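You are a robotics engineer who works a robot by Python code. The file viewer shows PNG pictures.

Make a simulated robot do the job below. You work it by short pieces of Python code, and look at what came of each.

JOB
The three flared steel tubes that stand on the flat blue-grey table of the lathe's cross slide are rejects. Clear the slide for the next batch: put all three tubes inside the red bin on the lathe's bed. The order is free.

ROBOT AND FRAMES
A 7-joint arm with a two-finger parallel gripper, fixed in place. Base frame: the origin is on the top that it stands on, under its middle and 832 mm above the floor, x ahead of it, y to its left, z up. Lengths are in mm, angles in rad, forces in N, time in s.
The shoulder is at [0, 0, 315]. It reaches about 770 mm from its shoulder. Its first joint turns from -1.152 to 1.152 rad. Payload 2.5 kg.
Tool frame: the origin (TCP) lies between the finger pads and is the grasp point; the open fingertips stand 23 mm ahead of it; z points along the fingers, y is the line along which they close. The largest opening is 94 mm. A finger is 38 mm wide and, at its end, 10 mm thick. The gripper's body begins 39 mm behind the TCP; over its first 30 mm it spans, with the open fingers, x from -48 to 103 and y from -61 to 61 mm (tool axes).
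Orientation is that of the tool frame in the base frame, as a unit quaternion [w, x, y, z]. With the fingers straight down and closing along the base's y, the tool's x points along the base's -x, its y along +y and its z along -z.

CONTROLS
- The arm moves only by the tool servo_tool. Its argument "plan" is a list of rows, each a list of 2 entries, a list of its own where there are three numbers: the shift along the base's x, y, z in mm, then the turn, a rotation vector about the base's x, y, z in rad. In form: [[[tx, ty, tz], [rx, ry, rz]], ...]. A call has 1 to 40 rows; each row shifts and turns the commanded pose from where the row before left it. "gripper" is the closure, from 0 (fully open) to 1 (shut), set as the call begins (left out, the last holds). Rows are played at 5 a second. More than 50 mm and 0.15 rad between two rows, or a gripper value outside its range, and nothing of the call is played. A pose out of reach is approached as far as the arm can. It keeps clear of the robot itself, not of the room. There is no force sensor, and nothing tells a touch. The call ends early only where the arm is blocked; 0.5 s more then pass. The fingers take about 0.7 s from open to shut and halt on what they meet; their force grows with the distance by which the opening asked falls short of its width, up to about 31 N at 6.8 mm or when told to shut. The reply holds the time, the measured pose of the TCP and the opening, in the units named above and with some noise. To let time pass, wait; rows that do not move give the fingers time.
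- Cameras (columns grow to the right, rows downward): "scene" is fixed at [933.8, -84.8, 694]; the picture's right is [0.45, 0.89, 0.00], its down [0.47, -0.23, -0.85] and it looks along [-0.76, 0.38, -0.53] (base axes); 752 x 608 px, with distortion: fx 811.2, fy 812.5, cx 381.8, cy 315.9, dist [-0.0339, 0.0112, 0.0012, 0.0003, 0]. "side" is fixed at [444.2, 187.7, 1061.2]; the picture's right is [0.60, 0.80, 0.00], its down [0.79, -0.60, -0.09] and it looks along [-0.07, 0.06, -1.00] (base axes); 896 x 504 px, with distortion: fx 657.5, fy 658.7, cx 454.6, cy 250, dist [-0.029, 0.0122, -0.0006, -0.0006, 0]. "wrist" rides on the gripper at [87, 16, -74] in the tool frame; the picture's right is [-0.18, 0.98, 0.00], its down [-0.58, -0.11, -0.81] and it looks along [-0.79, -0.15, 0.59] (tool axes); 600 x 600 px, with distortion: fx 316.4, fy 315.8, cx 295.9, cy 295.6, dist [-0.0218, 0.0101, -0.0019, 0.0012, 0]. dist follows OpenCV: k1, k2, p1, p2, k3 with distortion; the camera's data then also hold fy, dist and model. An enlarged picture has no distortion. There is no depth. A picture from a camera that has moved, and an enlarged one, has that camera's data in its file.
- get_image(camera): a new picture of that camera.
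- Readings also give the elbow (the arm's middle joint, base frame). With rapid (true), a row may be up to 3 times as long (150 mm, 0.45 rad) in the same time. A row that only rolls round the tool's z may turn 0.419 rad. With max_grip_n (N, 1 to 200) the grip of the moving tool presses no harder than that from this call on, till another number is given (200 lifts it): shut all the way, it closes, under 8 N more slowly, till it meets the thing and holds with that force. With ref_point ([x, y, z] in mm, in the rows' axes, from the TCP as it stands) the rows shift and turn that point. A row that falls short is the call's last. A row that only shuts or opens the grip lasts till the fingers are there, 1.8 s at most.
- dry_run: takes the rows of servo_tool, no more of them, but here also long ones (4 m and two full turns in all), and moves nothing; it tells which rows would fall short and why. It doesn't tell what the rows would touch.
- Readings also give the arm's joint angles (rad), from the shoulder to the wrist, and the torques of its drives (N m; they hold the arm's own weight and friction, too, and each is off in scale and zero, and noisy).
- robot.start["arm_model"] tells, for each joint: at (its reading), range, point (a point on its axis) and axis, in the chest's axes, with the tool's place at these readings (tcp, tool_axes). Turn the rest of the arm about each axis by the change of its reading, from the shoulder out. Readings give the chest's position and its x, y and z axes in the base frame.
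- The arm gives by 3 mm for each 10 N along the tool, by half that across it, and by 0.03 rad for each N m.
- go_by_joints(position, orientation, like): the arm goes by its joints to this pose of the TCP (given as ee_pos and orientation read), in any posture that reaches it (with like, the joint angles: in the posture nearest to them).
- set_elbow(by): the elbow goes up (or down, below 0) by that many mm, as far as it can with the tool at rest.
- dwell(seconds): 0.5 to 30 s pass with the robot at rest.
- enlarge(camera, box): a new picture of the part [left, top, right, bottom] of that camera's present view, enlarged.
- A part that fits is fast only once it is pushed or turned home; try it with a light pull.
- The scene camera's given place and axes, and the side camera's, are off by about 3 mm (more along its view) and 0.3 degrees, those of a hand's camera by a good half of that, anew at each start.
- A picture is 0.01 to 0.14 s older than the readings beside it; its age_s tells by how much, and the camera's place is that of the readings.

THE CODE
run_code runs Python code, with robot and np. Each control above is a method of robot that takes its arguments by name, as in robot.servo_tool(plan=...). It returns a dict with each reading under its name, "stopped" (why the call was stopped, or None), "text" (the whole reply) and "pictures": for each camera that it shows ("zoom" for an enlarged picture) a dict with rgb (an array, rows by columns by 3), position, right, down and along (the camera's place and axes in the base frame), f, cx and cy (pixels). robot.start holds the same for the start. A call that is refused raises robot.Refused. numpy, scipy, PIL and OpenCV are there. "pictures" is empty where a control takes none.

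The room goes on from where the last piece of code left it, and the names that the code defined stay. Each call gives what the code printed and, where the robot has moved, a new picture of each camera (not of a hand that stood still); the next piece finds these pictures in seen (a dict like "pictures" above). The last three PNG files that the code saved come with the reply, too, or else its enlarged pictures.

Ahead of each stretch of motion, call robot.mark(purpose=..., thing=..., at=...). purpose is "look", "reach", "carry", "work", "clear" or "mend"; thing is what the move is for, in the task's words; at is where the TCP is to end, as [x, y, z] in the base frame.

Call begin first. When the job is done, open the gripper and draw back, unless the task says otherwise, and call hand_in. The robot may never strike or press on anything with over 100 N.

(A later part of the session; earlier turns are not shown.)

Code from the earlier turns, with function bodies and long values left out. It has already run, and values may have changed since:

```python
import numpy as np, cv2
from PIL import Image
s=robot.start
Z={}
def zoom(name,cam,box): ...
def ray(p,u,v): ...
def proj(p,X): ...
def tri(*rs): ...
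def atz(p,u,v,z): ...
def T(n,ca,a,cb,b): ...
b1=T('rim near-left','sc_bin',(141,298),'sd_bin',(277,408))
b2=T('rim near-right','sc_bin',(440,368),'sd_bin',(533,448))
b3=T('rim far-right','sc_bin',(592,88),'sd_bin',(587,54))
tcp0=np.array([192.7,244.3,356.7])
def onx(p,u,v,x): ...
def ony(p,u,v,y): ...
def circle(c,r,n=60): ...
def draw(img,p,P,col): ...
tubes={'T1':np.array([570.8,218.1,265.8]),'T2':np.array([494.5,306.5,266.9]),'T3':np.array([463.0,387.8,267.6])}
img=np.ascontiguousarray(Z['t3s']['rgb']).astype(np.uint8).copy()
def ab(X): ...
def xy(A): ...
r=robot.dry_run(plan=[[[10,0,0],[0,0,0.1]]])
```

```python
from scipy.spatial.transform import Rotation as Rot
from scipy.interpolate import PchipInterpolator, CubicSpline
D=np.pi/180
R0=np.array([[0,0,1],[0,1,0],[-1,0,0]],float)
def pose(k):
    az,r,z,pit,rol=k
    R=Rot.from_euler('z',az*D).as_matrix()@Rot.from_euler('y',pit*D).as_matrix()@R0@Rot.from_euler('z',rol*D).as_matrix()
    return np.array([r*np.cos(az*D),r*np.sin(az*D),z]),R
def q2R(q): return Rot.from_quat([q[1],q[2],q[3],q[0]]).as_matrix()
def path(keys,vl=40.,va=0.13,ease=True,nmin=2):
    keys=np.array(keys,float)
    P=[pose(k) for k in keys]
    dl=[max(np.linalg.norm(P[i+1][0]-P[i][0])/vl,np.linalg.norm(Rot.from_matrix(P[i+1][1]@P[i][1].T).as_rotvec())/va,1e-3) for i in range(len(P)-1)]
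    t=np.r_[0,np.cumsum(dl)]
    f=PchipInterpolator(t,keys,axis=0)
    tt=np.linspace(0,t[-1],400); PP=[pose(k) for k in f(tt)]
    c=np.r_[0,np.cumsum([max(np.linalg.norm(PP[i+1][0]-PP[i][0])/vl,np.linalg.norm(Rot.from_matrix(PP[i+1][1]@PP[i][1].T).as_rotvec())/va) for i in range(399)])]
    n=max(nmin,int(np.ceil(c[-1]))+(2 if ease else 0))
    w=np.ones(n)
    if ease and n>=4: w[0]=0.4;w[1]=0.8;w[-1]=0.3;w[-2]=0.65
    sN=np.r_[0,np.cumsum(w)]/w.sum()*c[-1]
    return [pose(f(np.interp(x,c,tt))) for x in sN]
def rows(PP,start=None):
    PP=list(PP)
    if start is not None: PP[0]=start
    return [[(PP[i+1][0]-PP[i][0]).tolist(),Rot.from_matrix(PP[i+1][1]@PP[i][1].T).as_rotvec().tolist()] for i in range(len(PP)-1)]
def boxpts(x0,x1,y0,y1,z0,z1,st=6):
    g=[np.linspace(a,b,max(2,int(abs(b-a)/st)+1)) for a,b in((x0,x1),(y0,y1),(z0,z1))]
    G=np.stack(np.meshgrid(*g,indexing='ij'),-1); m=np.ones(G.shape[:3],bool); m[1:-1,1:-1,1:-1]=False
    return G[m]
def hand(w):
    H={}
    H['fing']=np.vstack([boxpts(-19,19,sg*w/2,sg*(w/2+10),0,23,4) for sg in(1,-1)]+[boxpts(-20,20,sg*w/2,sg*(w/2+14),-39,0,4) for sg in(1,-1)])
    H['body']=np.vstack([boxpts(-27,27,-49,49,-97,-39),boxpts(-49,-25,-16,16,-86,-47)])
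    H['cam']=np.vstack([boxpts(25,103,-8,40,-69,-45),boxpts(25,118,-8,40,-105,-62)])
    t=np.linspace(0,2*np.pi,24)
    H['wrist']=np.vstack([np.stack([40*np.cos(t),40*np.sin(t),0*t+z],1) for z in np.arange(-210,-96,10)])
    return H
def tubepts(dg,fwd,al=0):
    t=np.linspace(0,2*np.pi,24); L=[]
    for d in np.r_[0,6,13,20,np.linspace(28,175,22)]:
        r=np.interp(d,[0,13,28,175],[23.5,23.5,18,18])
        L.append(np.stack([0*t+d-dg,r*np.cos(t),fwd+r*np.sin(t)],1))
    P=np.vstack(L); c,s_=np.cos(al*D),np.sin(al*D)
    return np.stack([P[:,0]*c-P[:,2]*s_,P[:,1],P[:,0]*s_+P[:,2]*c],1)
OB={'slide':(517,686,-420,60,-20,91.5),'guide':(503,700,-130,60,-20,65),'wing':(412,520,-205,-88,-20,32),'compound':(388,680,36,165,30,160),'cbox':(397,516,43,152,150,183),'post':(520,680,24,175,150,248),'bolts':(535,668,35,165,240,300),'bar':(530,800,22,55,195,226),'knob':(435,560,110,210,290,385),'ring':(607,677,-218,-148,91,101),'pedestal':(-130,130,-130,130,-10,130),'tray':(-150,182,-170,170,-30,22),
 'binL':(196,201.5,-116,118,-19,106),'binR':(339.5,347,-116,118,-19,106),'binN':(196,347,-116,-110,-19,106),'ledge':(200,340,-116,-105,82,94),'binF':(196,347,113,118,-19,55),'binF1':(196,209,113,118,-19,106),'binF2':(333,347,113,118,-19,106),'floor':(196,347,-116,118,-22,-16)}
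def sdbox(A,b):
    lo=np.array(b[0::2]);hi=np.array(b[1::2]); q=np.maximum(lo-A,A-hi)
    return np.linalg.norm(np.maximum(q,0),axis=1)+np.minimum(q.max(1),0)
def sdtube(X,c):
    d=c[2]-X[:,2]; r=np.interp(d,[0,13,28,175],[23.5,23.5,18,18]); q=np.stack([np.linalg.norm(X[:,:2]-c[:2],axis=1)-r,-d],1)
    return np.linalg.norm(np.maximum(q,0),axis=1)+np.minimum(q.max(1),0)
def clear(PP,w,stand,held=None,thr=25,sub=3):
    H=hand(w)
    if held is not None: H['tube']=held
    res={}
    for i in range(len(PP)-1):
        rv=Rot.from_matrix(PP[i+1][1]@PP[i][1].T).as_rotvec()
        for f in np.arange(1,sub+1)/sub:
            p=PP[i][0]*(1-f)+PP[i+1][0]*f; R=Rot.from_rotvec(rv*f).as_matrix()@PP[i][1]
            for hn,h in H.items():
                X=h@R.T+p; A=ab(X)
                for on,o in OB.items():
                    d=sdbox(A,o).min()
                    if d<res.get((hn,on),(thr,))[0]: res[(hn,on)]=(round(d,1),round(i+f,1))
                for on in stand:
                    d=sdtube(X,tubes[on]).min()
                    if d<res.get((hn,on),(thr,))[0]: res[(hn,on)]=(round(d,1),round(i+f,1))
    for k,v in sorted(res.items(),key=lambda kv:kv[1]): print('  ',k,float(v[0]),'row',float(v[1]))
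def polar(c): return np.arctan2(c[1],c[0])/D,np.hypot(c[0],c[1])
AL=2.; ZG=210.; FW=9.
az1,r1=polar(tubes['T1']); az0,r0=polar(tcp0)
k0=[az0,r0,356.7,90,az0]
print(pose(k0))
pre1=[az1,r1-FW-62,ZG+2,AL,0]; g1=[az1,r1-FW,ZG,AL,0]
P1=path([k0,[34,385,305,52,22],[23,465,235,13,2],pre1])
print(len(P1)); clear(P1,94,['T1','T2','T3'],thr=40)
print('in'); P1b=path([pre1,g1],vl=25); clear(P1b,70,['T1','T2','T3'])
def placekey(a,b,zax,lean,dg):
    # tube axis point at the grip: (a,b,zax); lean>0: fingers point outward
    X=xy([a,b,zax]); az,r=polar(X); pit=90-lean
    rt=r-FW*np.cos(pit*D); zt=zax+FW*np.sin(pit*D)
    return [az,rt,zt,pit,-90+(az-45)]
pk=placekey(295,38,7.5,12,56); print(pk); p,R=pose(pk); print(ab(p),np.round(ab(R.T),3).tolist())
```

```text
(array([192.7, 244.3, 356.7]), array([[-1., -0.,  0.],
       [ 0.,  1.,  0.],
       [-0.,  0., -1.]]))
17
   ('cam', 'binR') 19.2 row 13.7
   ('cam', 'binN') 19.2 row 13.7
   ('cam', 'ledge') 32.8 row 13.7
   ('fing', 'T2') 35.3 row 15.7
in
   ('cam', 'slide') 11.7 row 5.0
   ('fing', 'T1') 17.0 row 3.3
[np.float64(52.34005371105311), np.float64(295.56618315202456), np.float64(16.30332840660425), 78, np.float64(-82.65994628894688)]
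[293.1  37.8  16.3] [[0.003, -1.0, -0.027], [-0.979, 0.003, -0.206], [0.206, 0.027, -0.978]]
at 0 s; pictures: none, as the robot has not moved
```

```python
P1=path([k0,[33,388,315,52,22],[22.5,475,243,14,2],pre1])
clear(P1,94,['T1','T2','T3'],thr=40)
def show(r):
    print(r['text']); global last; last=r
plan=rows(P1)
d=robot.dry_run(plan=plan+rows(P1b)); print(d['text'])
if 'every row is in reach' in d['text']:
    robot.mark(purpose='reach',thing='first flared steel tube',at=pose(g1)[0].tolist())
    r=robot.servo_tool(plan=plan,gripper=0.25); show(r); print(P1[-1][0], Rot.from_matrix(q2R(r['orientation'])@P1[-1][1].T).as_rotvec()*1000)
```

```text
('cam', 'binR') 28.9 row 13.0
   ('cam', 'binN') 28.9 row 13.0
   ('fing', 'T2') 35.4 row 15.0
every row is in reach
clock: 3.4
ee_pos: [507.1, 193.6, 212.8]
orientation: [0.682, -0.129, 0.708, 0.125]
width: 70.5
joint angles: [-0.346, 0.857, 0.024, 1.944, 0.0, -1.194, -0.017]
joint torques: [-0.35, -11.09, 0.86, -3.04, -0.08, -1.01, -0.01]
elbow: [230.8, 82.6, 489.5]
joints allow a turn about the tool's z of: [4.712, -3.665]
chest position: [0.1, -0.3, 315.0]
chest axes: [[1.0, 0.0, 0.0], [0.0, 1.0, 0.0], [0.0, 0.0, 1.0]]
[504.5 192.8 212. ] [ 0.2  2.5 -3.5]
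at 3 s; pictures: scene, wrist, side
```

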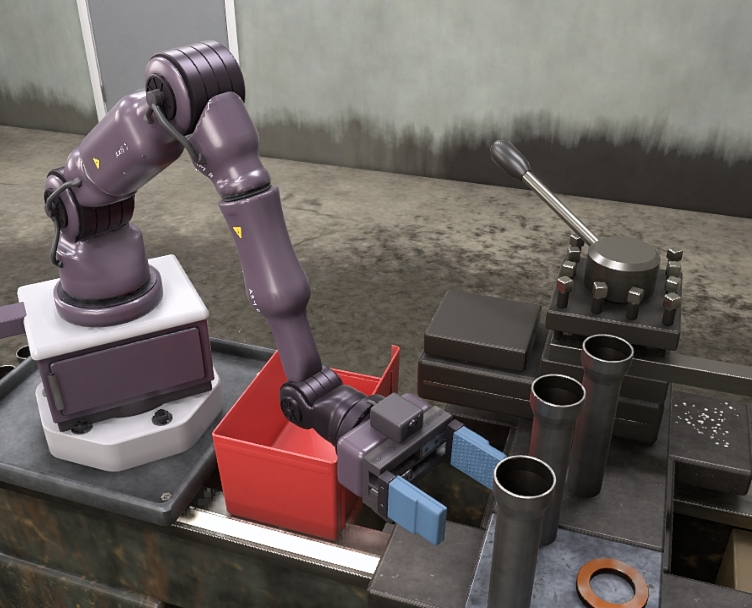

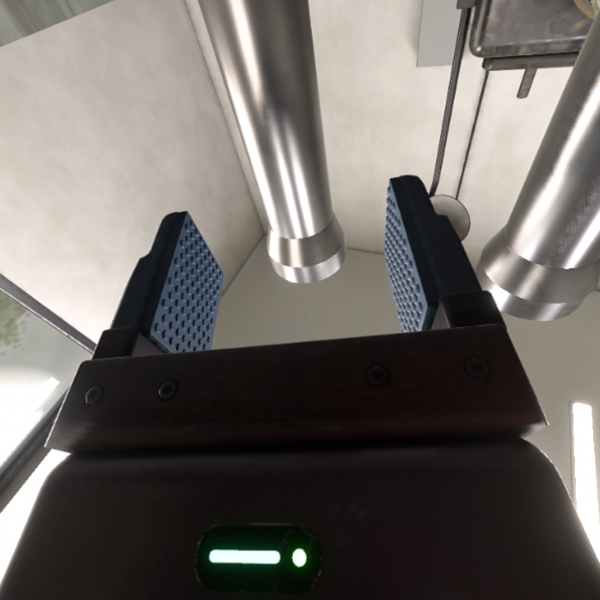

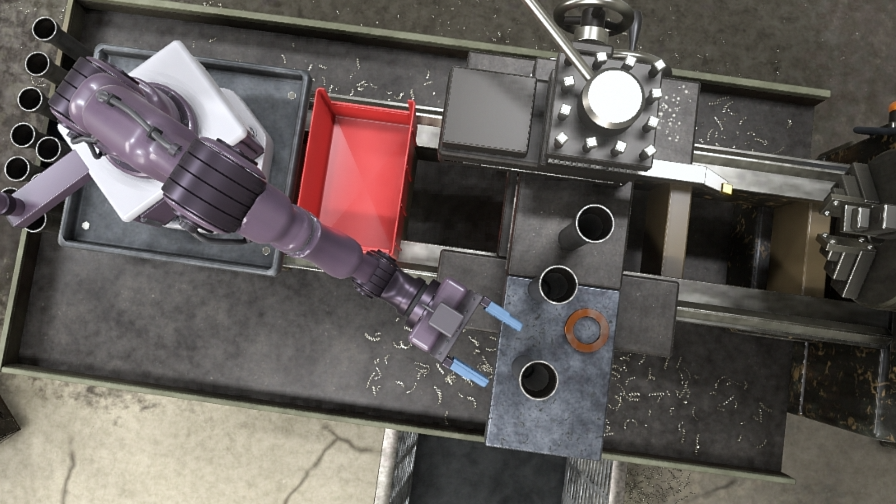

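```python
def frame(r): return np.array(r['ee_pos'],float),q2R(r['orientation'])
def fingerlines(w):
    L=[]
    for sg in (1,-1):
        for y in (w/2,w/2+10):
            L.append(np.array([[-19,sg*y,0],[-19,sg*y,23],[19,sg*y,23],[19,sg*y,0]]))
    return L
def overlay(name,p,r,stand,extra=[]):
    img=np.ascontiguousarray(p['rgb']).astype(np.uint8).copy()
    t,R=frame(r)
    for L in fingerlines(r['width']): draw(img,p,L@R.T+t,(255,255,0))
    for k in stand:
        for d,rr in [(0,23.5),(13,23.5),(28,18),(70,18),(110,18)]:
            draw(img,p,circle(tubes[k]-[0,0,d],rr),(0,255,0))
    for E in extra: draw(img,p,E,(0,255,255))
    Image.fromarray(img).save(name+'.png')
g=robot.get_image(camera='wrist'); print(g['text']); 
rr=g if 'ee_pos' in g else last
p=robot.enlarge(camera='scene',box=[290,370,590,600])['pictures']['zoom']; overlay('a',p,rr,['T1','T2'])
p=robot.enlarge(camera='side',box=[400,260,600,410])['pictures']['zoom']; overlay('b',p,rr,['T1','T2'])
overlay('c',g['pictures']['wrist'],rr,['T1','T2'])
```

```text
taken
at 3 s; pictures: a.png, b.png, c.png
```

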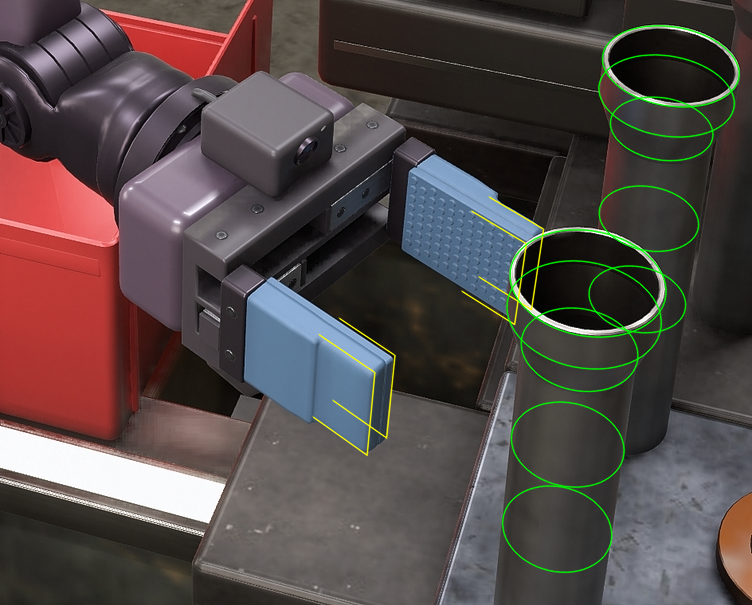

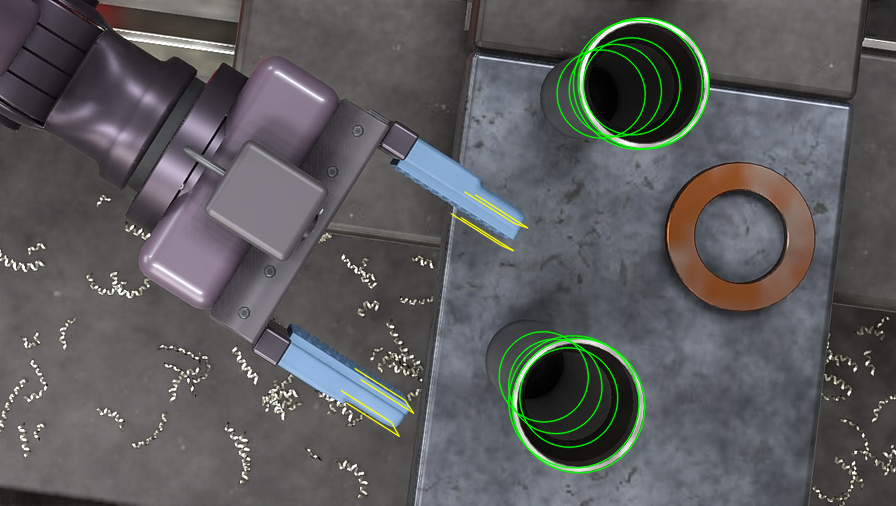

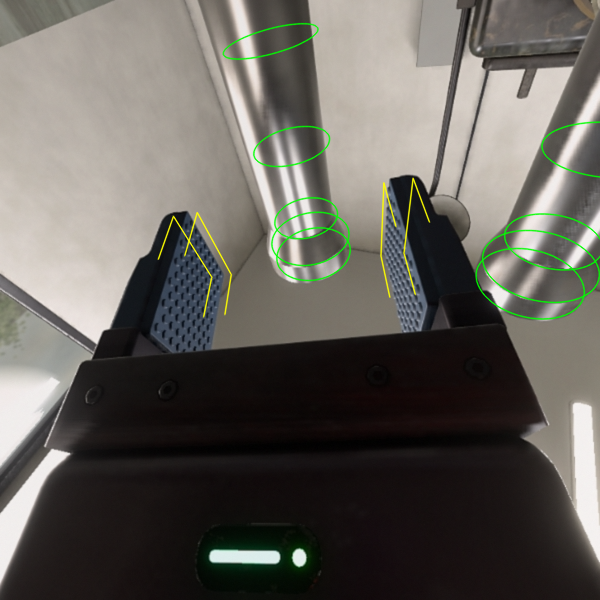

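```python
yv=pose(g1)[1][:,1]
corr=-2.0*yv
for k in tubes: tubes[k]=tubes[k]+corr
az1,r1=polar(tubes['T1']); g1=[az1,r1-FW,ZG,AL,0]
P=path([pre1,g1],vl=25)
robot.mark(purpose='reach',thing='first flared steel tube',at=pose(g1)[0].tolist())
r=robot.servo_tool(plan=rows(P)); show(r); print(P[-1][0])
if r['stopped'] is None and np.linalg.norm(np.array(r['ee_pos'])-P[-1][0])<5:
    r=robot.servo_tool(plan=[[[0,0,0],[0,0,0]]],gripper=1.0); show(r)
```

```text
clock: 4.8
ee_pos: [563.7, 212.8, 209.9]
orientation: [0.682, -0.129, 0.709, 0.125]
width: 70.5
joint angles: [-0.342, 0.962, 0.024, 1.67, -0.005, -1.023, -0.016]
joint torques: [-0.28, -11.73, 0.81, -3.77, -0.16, -1.09, -0.04]
elbow: [247.2, 87.6, 464.0]
joints allow a turn about the tool's z of: [4.887, -4.014]
chest position: [0.1, -0.3, 315.0]
chest axes: [[1.0, 0.0, 0.0], [0.0, 1.0, 0.0], [0.0, 0.0, 1.0]]
[563.1 213.  210. ]
clock: 5.9
ee_pos: [563.3, 212.9, 209.8]
orientation: [0.682, -0.13, 0.709, 0.125]
width: 35.7
joint angles: [-0.344, 0.96, 0.024, 1.672, -0.005, -1.023, -0.017]
joint torques: [-0.36, -11.58, 0.85, -4.03, -0.07, -1.09, -0.04]
elbow: [244.8, 89.9, 464.0]
joints allow a turn about the tool's z of: [4.887, -4.014]
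chest position: [0.1, -0.3, 315.0]
chest axes: [[1.0, 0.0, 0.0], [0.0, 1.0, 0.0], [0.0, 0.0, 1.0]]
at 6 s; pictures: scene, wrist, side
```

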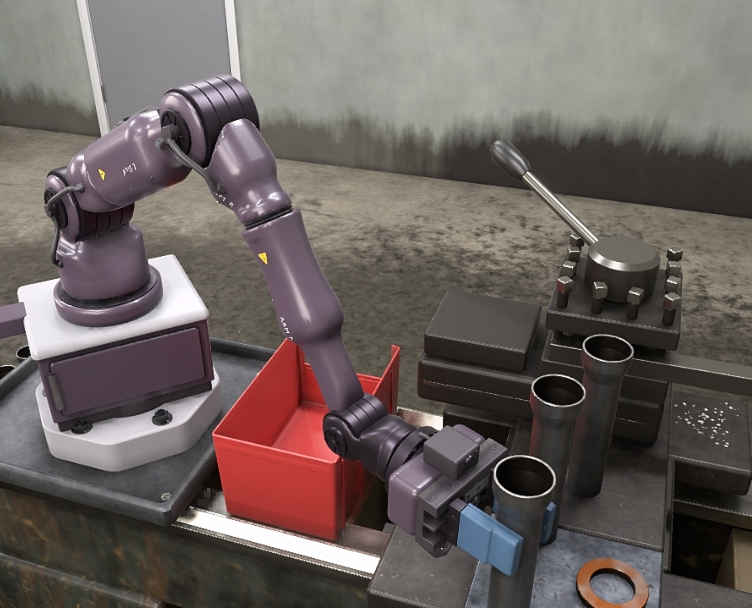

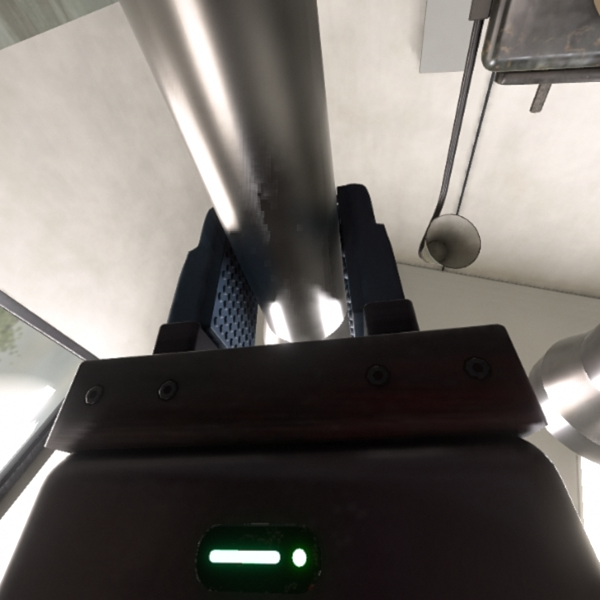

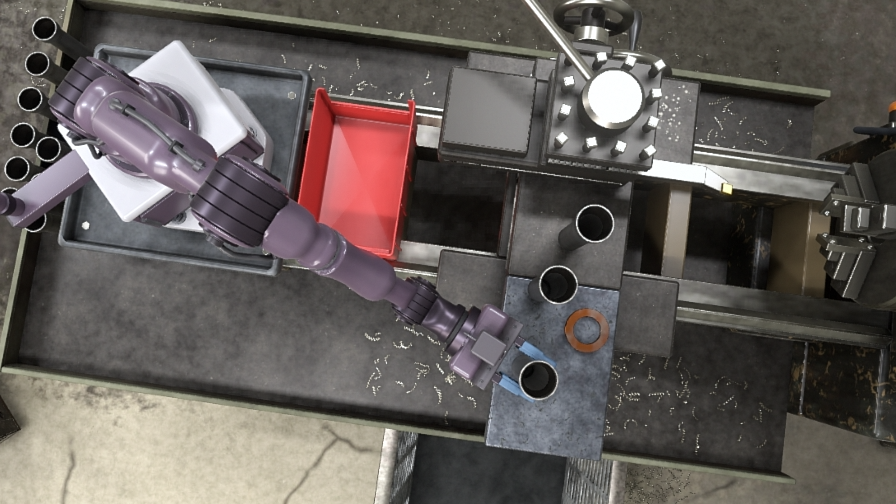

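```python
held=tubepts(56,FW,AL)
pkA=placekey(295,42,8,12,56)
ovA=placekey(288,42,158,12,56)
C1=path([g1,[az1+0.2,r1-FW-10,ZG+28,AL+2,0],[24,505,262,25,-15],[37,380,240,58,-52],[50,297,195,76,-79],ovA])
print(len(C1)); clear(C1[1:],36,['T2','T3'],held,thr=45)
Dn=path([ovA,placekey(290,42,80,12,56),pkA],vl=30); print('down'); clear(Dn,44,[],held,thr=20)
d=robot.dry_run(plan=rows(C1)+rows(Dn)); print(d['text'])
```

```text
22
   ('tube', 'slide') 20.7 row 0.3
   ('tube', 'cbox') 34.8 row 14.7
   ('fing', 'T2') 36.5 row 3.3
   ('cam', 'slide') 36.9 row 0.3
   ('body', 'T2') 37.2 row 0.3
   ('tube', 'T2') 39.8 row 5.3
   ('tube', 'binN') 43.6 row 20.0
down
   ('tube', 'floor') -1.5 row 8.0
   ('fing', 'floor') 3.2 row 8.0
   ('body', 'binR') 6.3 row 8.0
   ('fing', 'binR') 10.2 row 8.0
   ('tube', 'binF') 13.3 row 7.0
every row is in reach
at 6 s; pictures: scene, wrist, side
```

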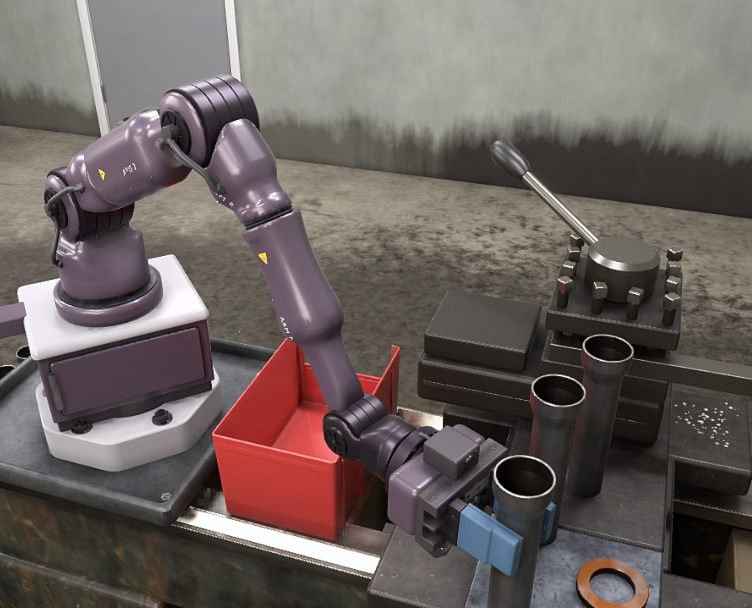

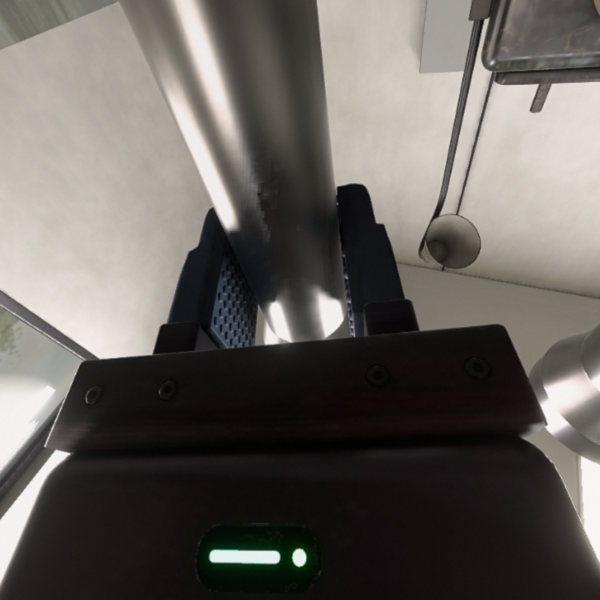

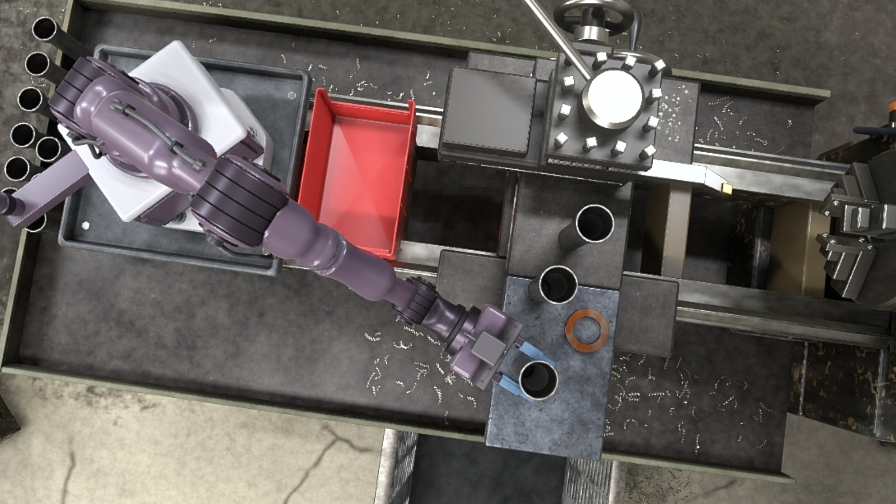

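```python
robot.mark(purpose='carry',thing='first flared steel tube',at=pose(pkA)[0].tolist())
r=robot.servo_tool(plan=rows(C1)); show(r); print(C1[-1][0], Rot.from_matrix(q2R(r['orientation'])@C1[-1][1].T).as_rotvec()*1000)
```

```text
clock: 10.7
ee_pos: [174.7, 230.9, 165.2]
orientation: [-0.1, 0.919, -0.381, 0.026]
width: 35.7
joint angles: [-0.579, 0.297, 0.363, 2.45, -0.464, 0.229, -0.995]
joint torques: [-0.41, -6.99, 1.09, -3.45, -0.21, -0.16, -0.05]
elbow: [90.5, 71.7, 593.3]
joints allow a turn about the tool's z of: [4.712, -2.793]
chest position: [0.1, -0.3, 315.0]
chest axes: [[1.0, 0.0, 0.0], [0.0, 1.0, 0.0], [0.0, 0.0, 1.0]]
[172.8 231.8 166.8] [-2.7  0.5 -0.8]
at 11 s; pictures: scene, wrist, side
```

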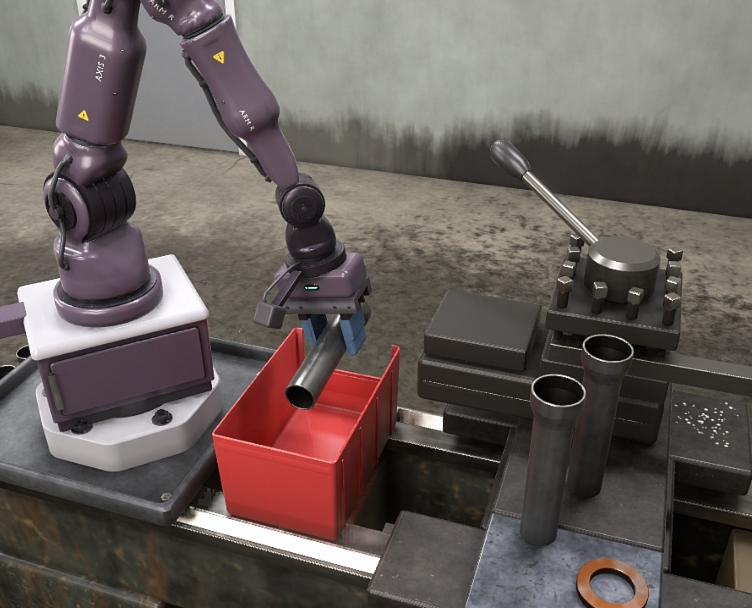

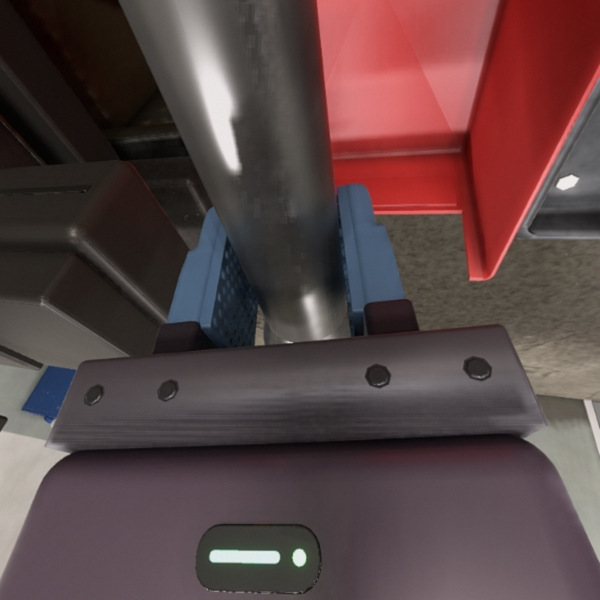

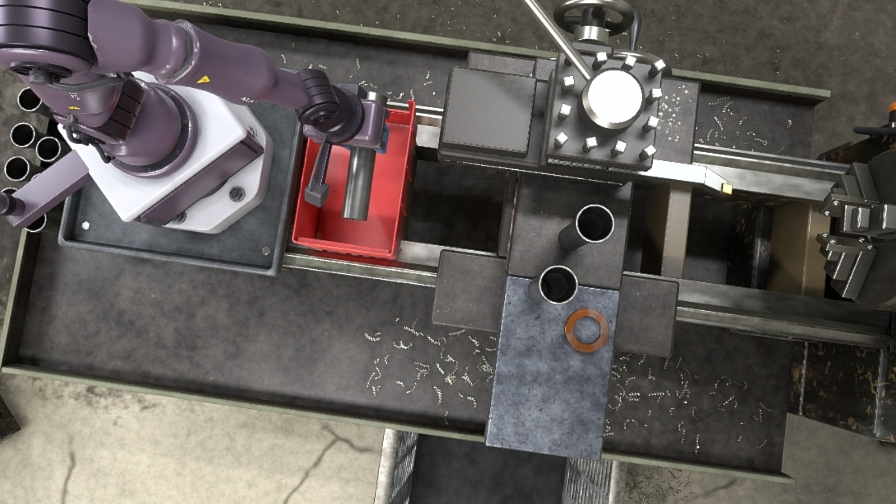

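```python
def tuberings(t,R,dg,fwd,al):
    th=np.linspace(0,2*np.pi,50); out=[]
    c,s_=np.cos(al*D),np.sin(al*D)
    for d,rr in [(0,23.5),(13,23.5),(28,18),(110,18),(175,18)]:
        P=np.stack([0*th+d-dg,rr*np.cos(th),rr*np.sin(th)],1)
        P=np.stack([P[:,0]*c-P[:,2]*s_,P[:,1],fwd+P[:,0]*s_+P[:,2]*c],1)
        out.append(P@R.T+t)
    return out
t,R=P_=C1[-1]
E=tuberings(t,R,56,FW,AL)
cur={'ee_pos':t,'orientation':last['orientation'],'width':36}
pa=robot.enlarge(camera='scene',box=[230,240,410,420])['pictures']['zoom']; overlay('a',pa,cur,[],E)
pb=robot.enlarge(camera='side',box=[285,75,425,235])['pictures']['zoom']; overlay('b',pb,cur,[],E)
overlay('c',seen['wrist'],last,[],tuberings(*frame(last),56,FW,AL))
```

```text
at 11 s; pictures: a.png, b.png, c.png
```

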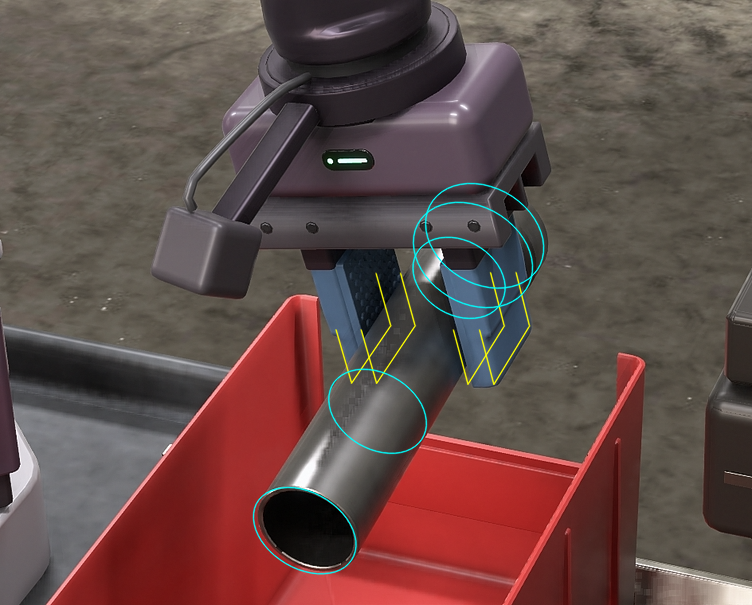

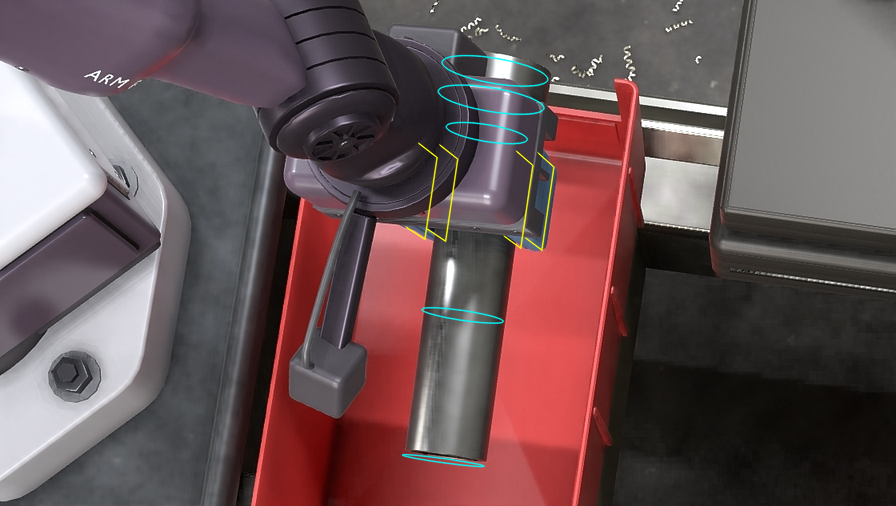

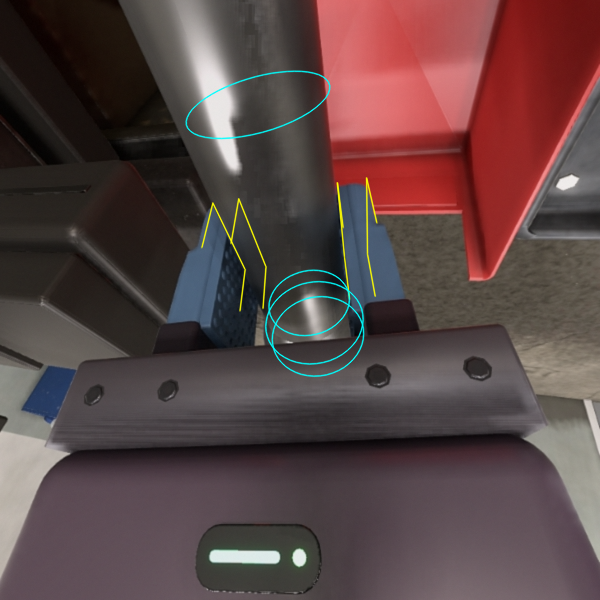

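```python
aH=xy([1,0,0]); bH=xy([0,1,0]); zH=np.array([0,0,1.])
def binpose(a,b,zax,lean,tilt=0):
    zt=np.sin(lean*D)*aH-np.cos(lean*D)*zH; xt=-bH
    R=np.stack([xt,np.cross(zt,xt),zt],1)
    R=Rot.from_rotvec(-aH*tilt*D).as_matrix()@R   # tilt>0 raises the foot end
    return xy([a,b,zax])-FW*R[:,2],R
def line(A,B,w,via=None):
    sN=np.r_[0,np.cumsum(w)]/np.sum(w); rv=Rot.from_matrix(B[1]@A[1].T).as_rotvec()
    return [(A[0]*(1-f)+B[0]*f,Rot.from_rotvec(rv*f).as_matrix()@A[1]) for f in sN]
plA=binpose(293.5,41,7,12)
Dn=line(C1[-1],plA,[15,28,32,30,22,14,7,3])
clear(Dn,44,[],held,thr=20)
robot.mark(purpose='carry',thing='first flared steel tube',at=plA[0].tolist())
r=robot.servo_tool(plan=rows(Dn)); show(r); print(plA[0], Rot.from_matrix(q2R(r['orientation'])@plA[1].T).as_rotvec()*1000)
```

```text
('tube', 'floor') 1.0 row 8.0
   ('fing', 'floor') 2.7 row 8.0
   ('body', 'binR') 8.1 row 8.0
   ('fing', 'binR') 11.8 row 8.0
   ('tube', 'binF') 14.2 row 3.3
clock: 12.5
ee_pos: [178.2, 235.9, 15.9]
orientation: [-0.099, 0.919, -0.38, 0.039]
width: 35.7
joint angles: [-1.086, 0.892, -0.138, 2.316, -0.237, -0.278, -1.114]
joint torques: [-0.44, -9.02, -0.03, -0.26, -0.13, -0.3, -0.04]
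elbow: [121.2, 215.9, 482.6]
joints allow a turn about the tool's z of: [6.283, -1.92]
chest position: [0.1, -0.3, 315.0]
chest axes: [[1.0, 0.0, 0.0], [0.0, 1.0, 0.0], [0.0, 0.0, 1.0]]
[177.2 235.2  15.8] [ 5.1 -0.1  1.6]
at 13 s; pictures: scene, wrist, side
```

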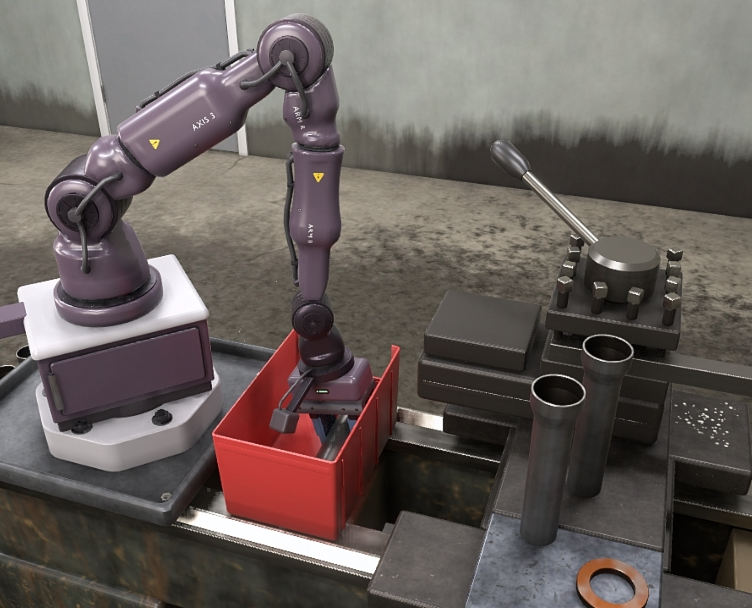

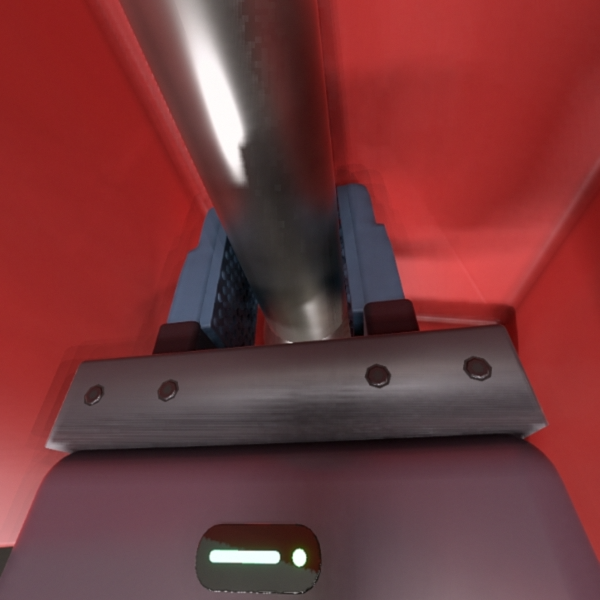

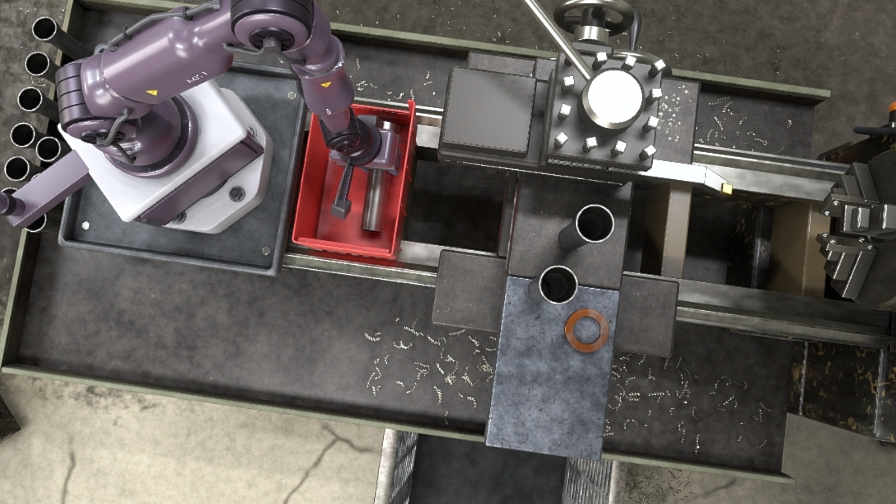

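```python
def key_of(P):
    p,R=P; az,r=polar(p)
    M=Rot.from_euler('z',-az*D).as_matrix()@R
    pit=np.arctan2(-M[2,2],M[0,2])/D
    N=(Rot.from_euler('y',pit*D).as_matrix()@R0).T@M
    return [az,r,p[2],pit,np.arctan2(N[1,0],N[0,0])/D]
az2,r2=polar(tubes['T2'])
pre2=[az2,r2-FW-55,ZG+3,AL,0]; g2=[az2,r2-FW,ZG,AL,0]
upA=placekey(289,41,135,12,56)
U=line(plA,pose(upA),[10,24,36,36,24])
clear(U,45,[],thr=15)
P2=path([upA,[49,312,196,73,-72],[39,400,245,45,-38],[32.5,478,235,14,-5],pre2])
print(len(P2)); clear(P2,66,['T2','T3'],thr=40)
print('in');clear(path([pre2,g2],vl=25),66,['T2','T3'],thr=40)
d=robot.dry_run(plan=rows(U)+rows(P2)); print(d['text'])
robot.mark(purpose='clear',thing='first flared steel tube',at=pose(upA)[0].tolist())
r=robot.servo_tool(plan=[[[0,0,0],[0,0,0]]],gripper=0.52); show(r)
r=robot.servo_tool(plan=rows(U)); show(r); print(U[-1][0])
```

```text
('fing', 'floor') 5.8 row 0.3
   ('body', 'binR') 8.2 row 0.3
   ('fing', 'binR') 11.4 row 0.3
21
   ('cam', 'binR') 24.9 row 18.0
   ('fing', 'binR') 28.0 row 0.3
   ('cam', 'binN') 28.2 row 18.0
   ('fing', 'T2') 34.1 row 20.0
   ('fing', 'compound') 36.3 row 2.7
   ('fing', 'cbox') 36.3 row 3.3
   ('cam', 'ledge') 39.5 row 18.0
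in
   ('fing', 'T2') 15.0 row 3.3
   ('cam', 'slide') 15.4 row 5.0
   ('fing', 'T3') 24.8 row 5.0
   ('body', 'T2') 29.0 row 5.0
   ('cam', 'guide') 29.3 row 5.0
   ('cam', 'T2') 36.9 row 5.0
every row is in reach
clock: 13.3
ee_pos: [178.2, 235.8, 16.1]
orientation: [-0.098, 0.919, -0.38, 0.039]
width: 45.6
joint angles: [-1.086, 0.892, -0.138, 2.316, -0.239, -0.278, -1.112]
joint torques: [-0.63, -7.68, 0.06, -0.5, -0.01, -0.18, -0.07]
elbow: [121.2, 215.9, 482.6]
joints allow a turn about the tool's z of: [6.283, -1.92]
chest position: [0.1, -0.3, 315.0]
chest axes: [[1.0, 0.0, 0.0], [0.0, 1.0, 0.0], [0.0, 0.0, 1.0]]
clock: 14.8
ee_pos: [174.6, 232.9, 144.1]
orientation: [-0.101, 0.919, -0.381, 0.029]
width: 45.6
joint angles: [-0.873, 0.363, 0.061, 2.45, -0.234, 0.122, -1.199]
joint torques: [0.06, -6.0, 1.15, -2.31, -0.11, -0.27, -0.1]
elbow: [82.8, 103.6, 585.6]
joints allow a turn about the tool's z of: [4.887, -2.793]
chest position: [0.1, -0.3, 315.0]
chest axes: [[1.0, 0.0, 0.0], [0.0, 1.0, 0.0], [0.0, 0.0, 1.0]]
[174.2 231.8 143.8]
at 15 s; pictures: scene, wrist, side
```

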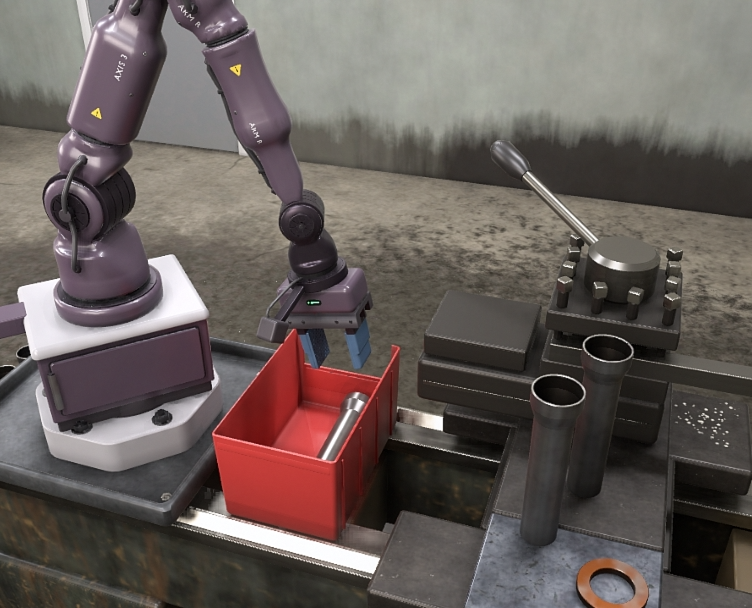

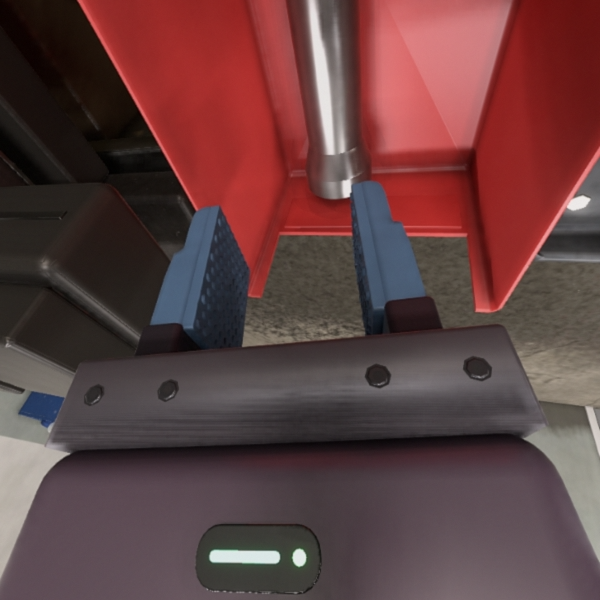

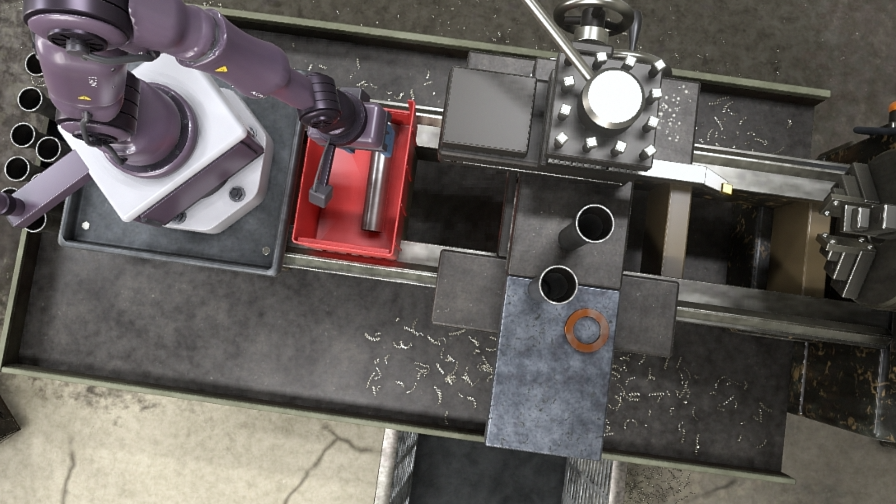

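```python
P2=path([upA,[49,312,196,73,-72],[39,400,245,45,-38],[32.3,478,237,14,-5],pre2,[az2,r2-FW-25,ZG+0.5,AL,0],g2])
clear(P2,66,['T2','T3'],thr=30)
d=robot.dry_run(plan=rows(P2)); print(d['text'])
if 'every row is in reach' in d['text']:
    robot.mark(purpose='reach',thing='second flared steel tube',at=pose(g2)[0].tolist())
    r=robot.servo_tool(plan=rows(P2),gripper=0.3); show(r); print(P2[-1][0], Rot.from_matrix(q2R(r['orientation'])@P2[-1][1].T).as_rotvec()*1000)
    pb=robot.enlarge(camera='side',box=[470,200,630,330])['pictures']['zoom']; overlay('b',pb,last,['T2','T3'])
```

```text
('fing', 'T2') 15.0 row 20.0
   ('cam', 'slide') 15.4 row 21.0
   ('cam', 'binR') 22.8 row 17.7
   ('fing', 'T3') 24.8 row 21.0
   ('cam', 'binN') 26.1 row 17.7
   ('fing', 'binR') 28.1 row 0.3
   ('body', 'T2') 29.0 row 21.0
   ('cam', 'guide') 29.3 row 21.0
every row is in reach
clock: 19.4
ee_pos: [487.0, 299.6, 207.8]
orientation: [0.669, -0.196, 0.692, 0.19]
width: 65.5
joint angles: [-0.333, 0.935, 0.269, 1.812, -0.056, -1.115, -0.192]
joint torques: [-0.42, -11.49, 2.09, -3.29, -0.22, -0.96, -0.08]
elbow: [240.4, 89.8, 470.5]
joints allow a turn about the tool's z of: [4.712, -3.491]
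chest position: [0.1, -0.3, 315.0]
chest axes: [[1.0, 0.0, 0.0], [0.0, 1.0, 0.0], [0.0, 0.0, 1.0]]
[487.5 299.9 210. ] [ 1.3 -0.7  1.2]
at 19 s; pictures: scene, wrist, side, b.png
```

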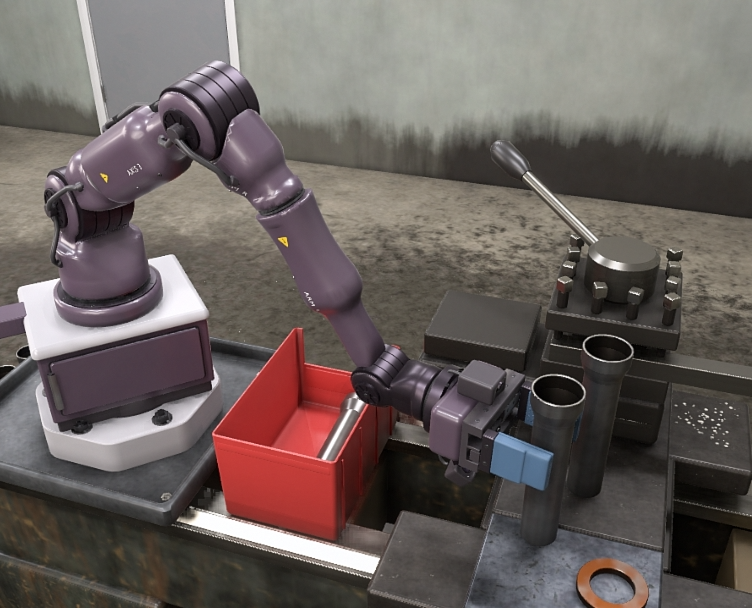

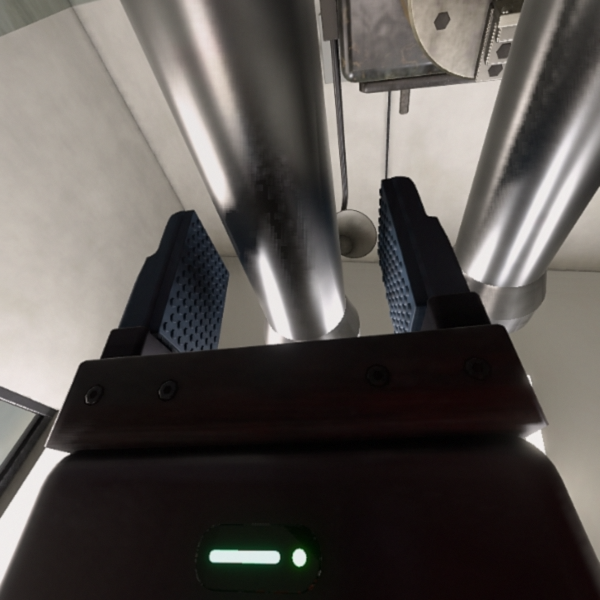

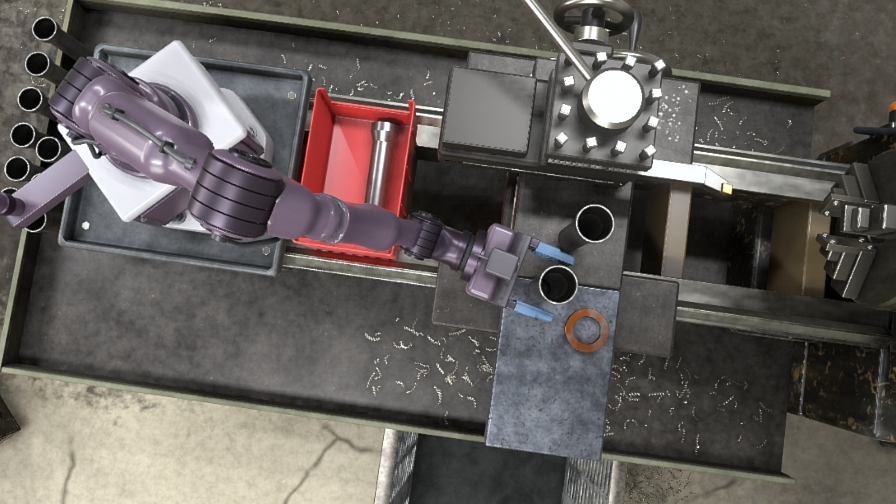

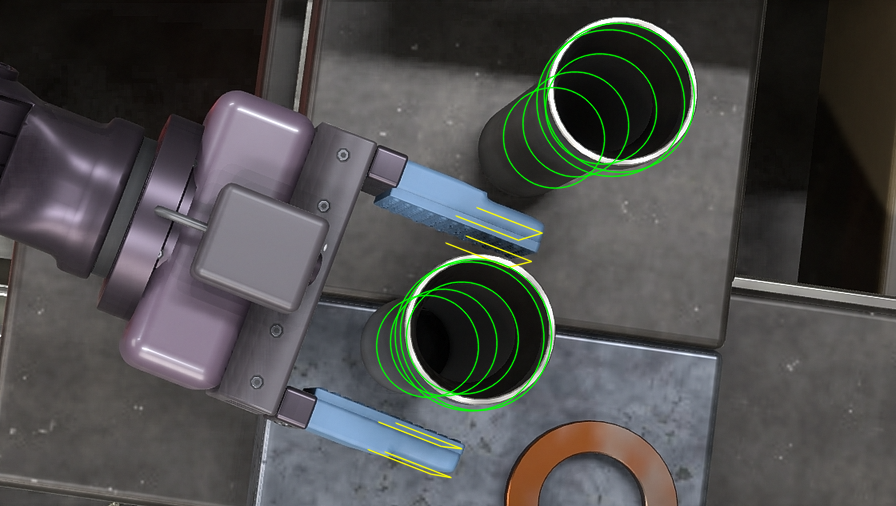

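```python
r=robot.servo_tool(plan=[[[0,0,0],[0,0,0]]],gripper=1.0); show(r)
p=zoom('sd_bin3','side',[285,80,425,270])
```

```text
clock: 20.2
ee_pos: [486.9, 299.5, 208.0]
orientation: [0.669, -0.197, 0.691, 0.191]
width: 35.0
joint angles: [-0.333, 0.935, 0.269, 1.812, -0.056, -1.115, -0.192]
joint torques: [-0.7, -10.78, 2.14, -3.29, -0.35, -0.99, -0.07]
elbow: [240.4, 89.8, 470.5]
joints allow a turn about the tool's z of: [4.712, -3.491]
chest position: [0.1, -0.3, 315.0]
chest axes: [[1.0, 0.0, 0.0], [0.0, 1.0, 0.0], [0.0, 0.0, 1.0]]
sd_bin3 {'position': array([ 444.2,  187.7, 1061.2]), 'right': array([0.6, 0.8, 0. ]), 'down': array([ 0.8, -0.6, -0.1]), 'along': array([-0.1,  0.1, -1. ]), 'f': 1747.9, 'cx': 713.3, 'cy': 452.1, 'age_s': 0.077, 'rgb': (506, 896, 3)}
at 20 s; pictures: scene, wrist, side, sd_bin3.png
```

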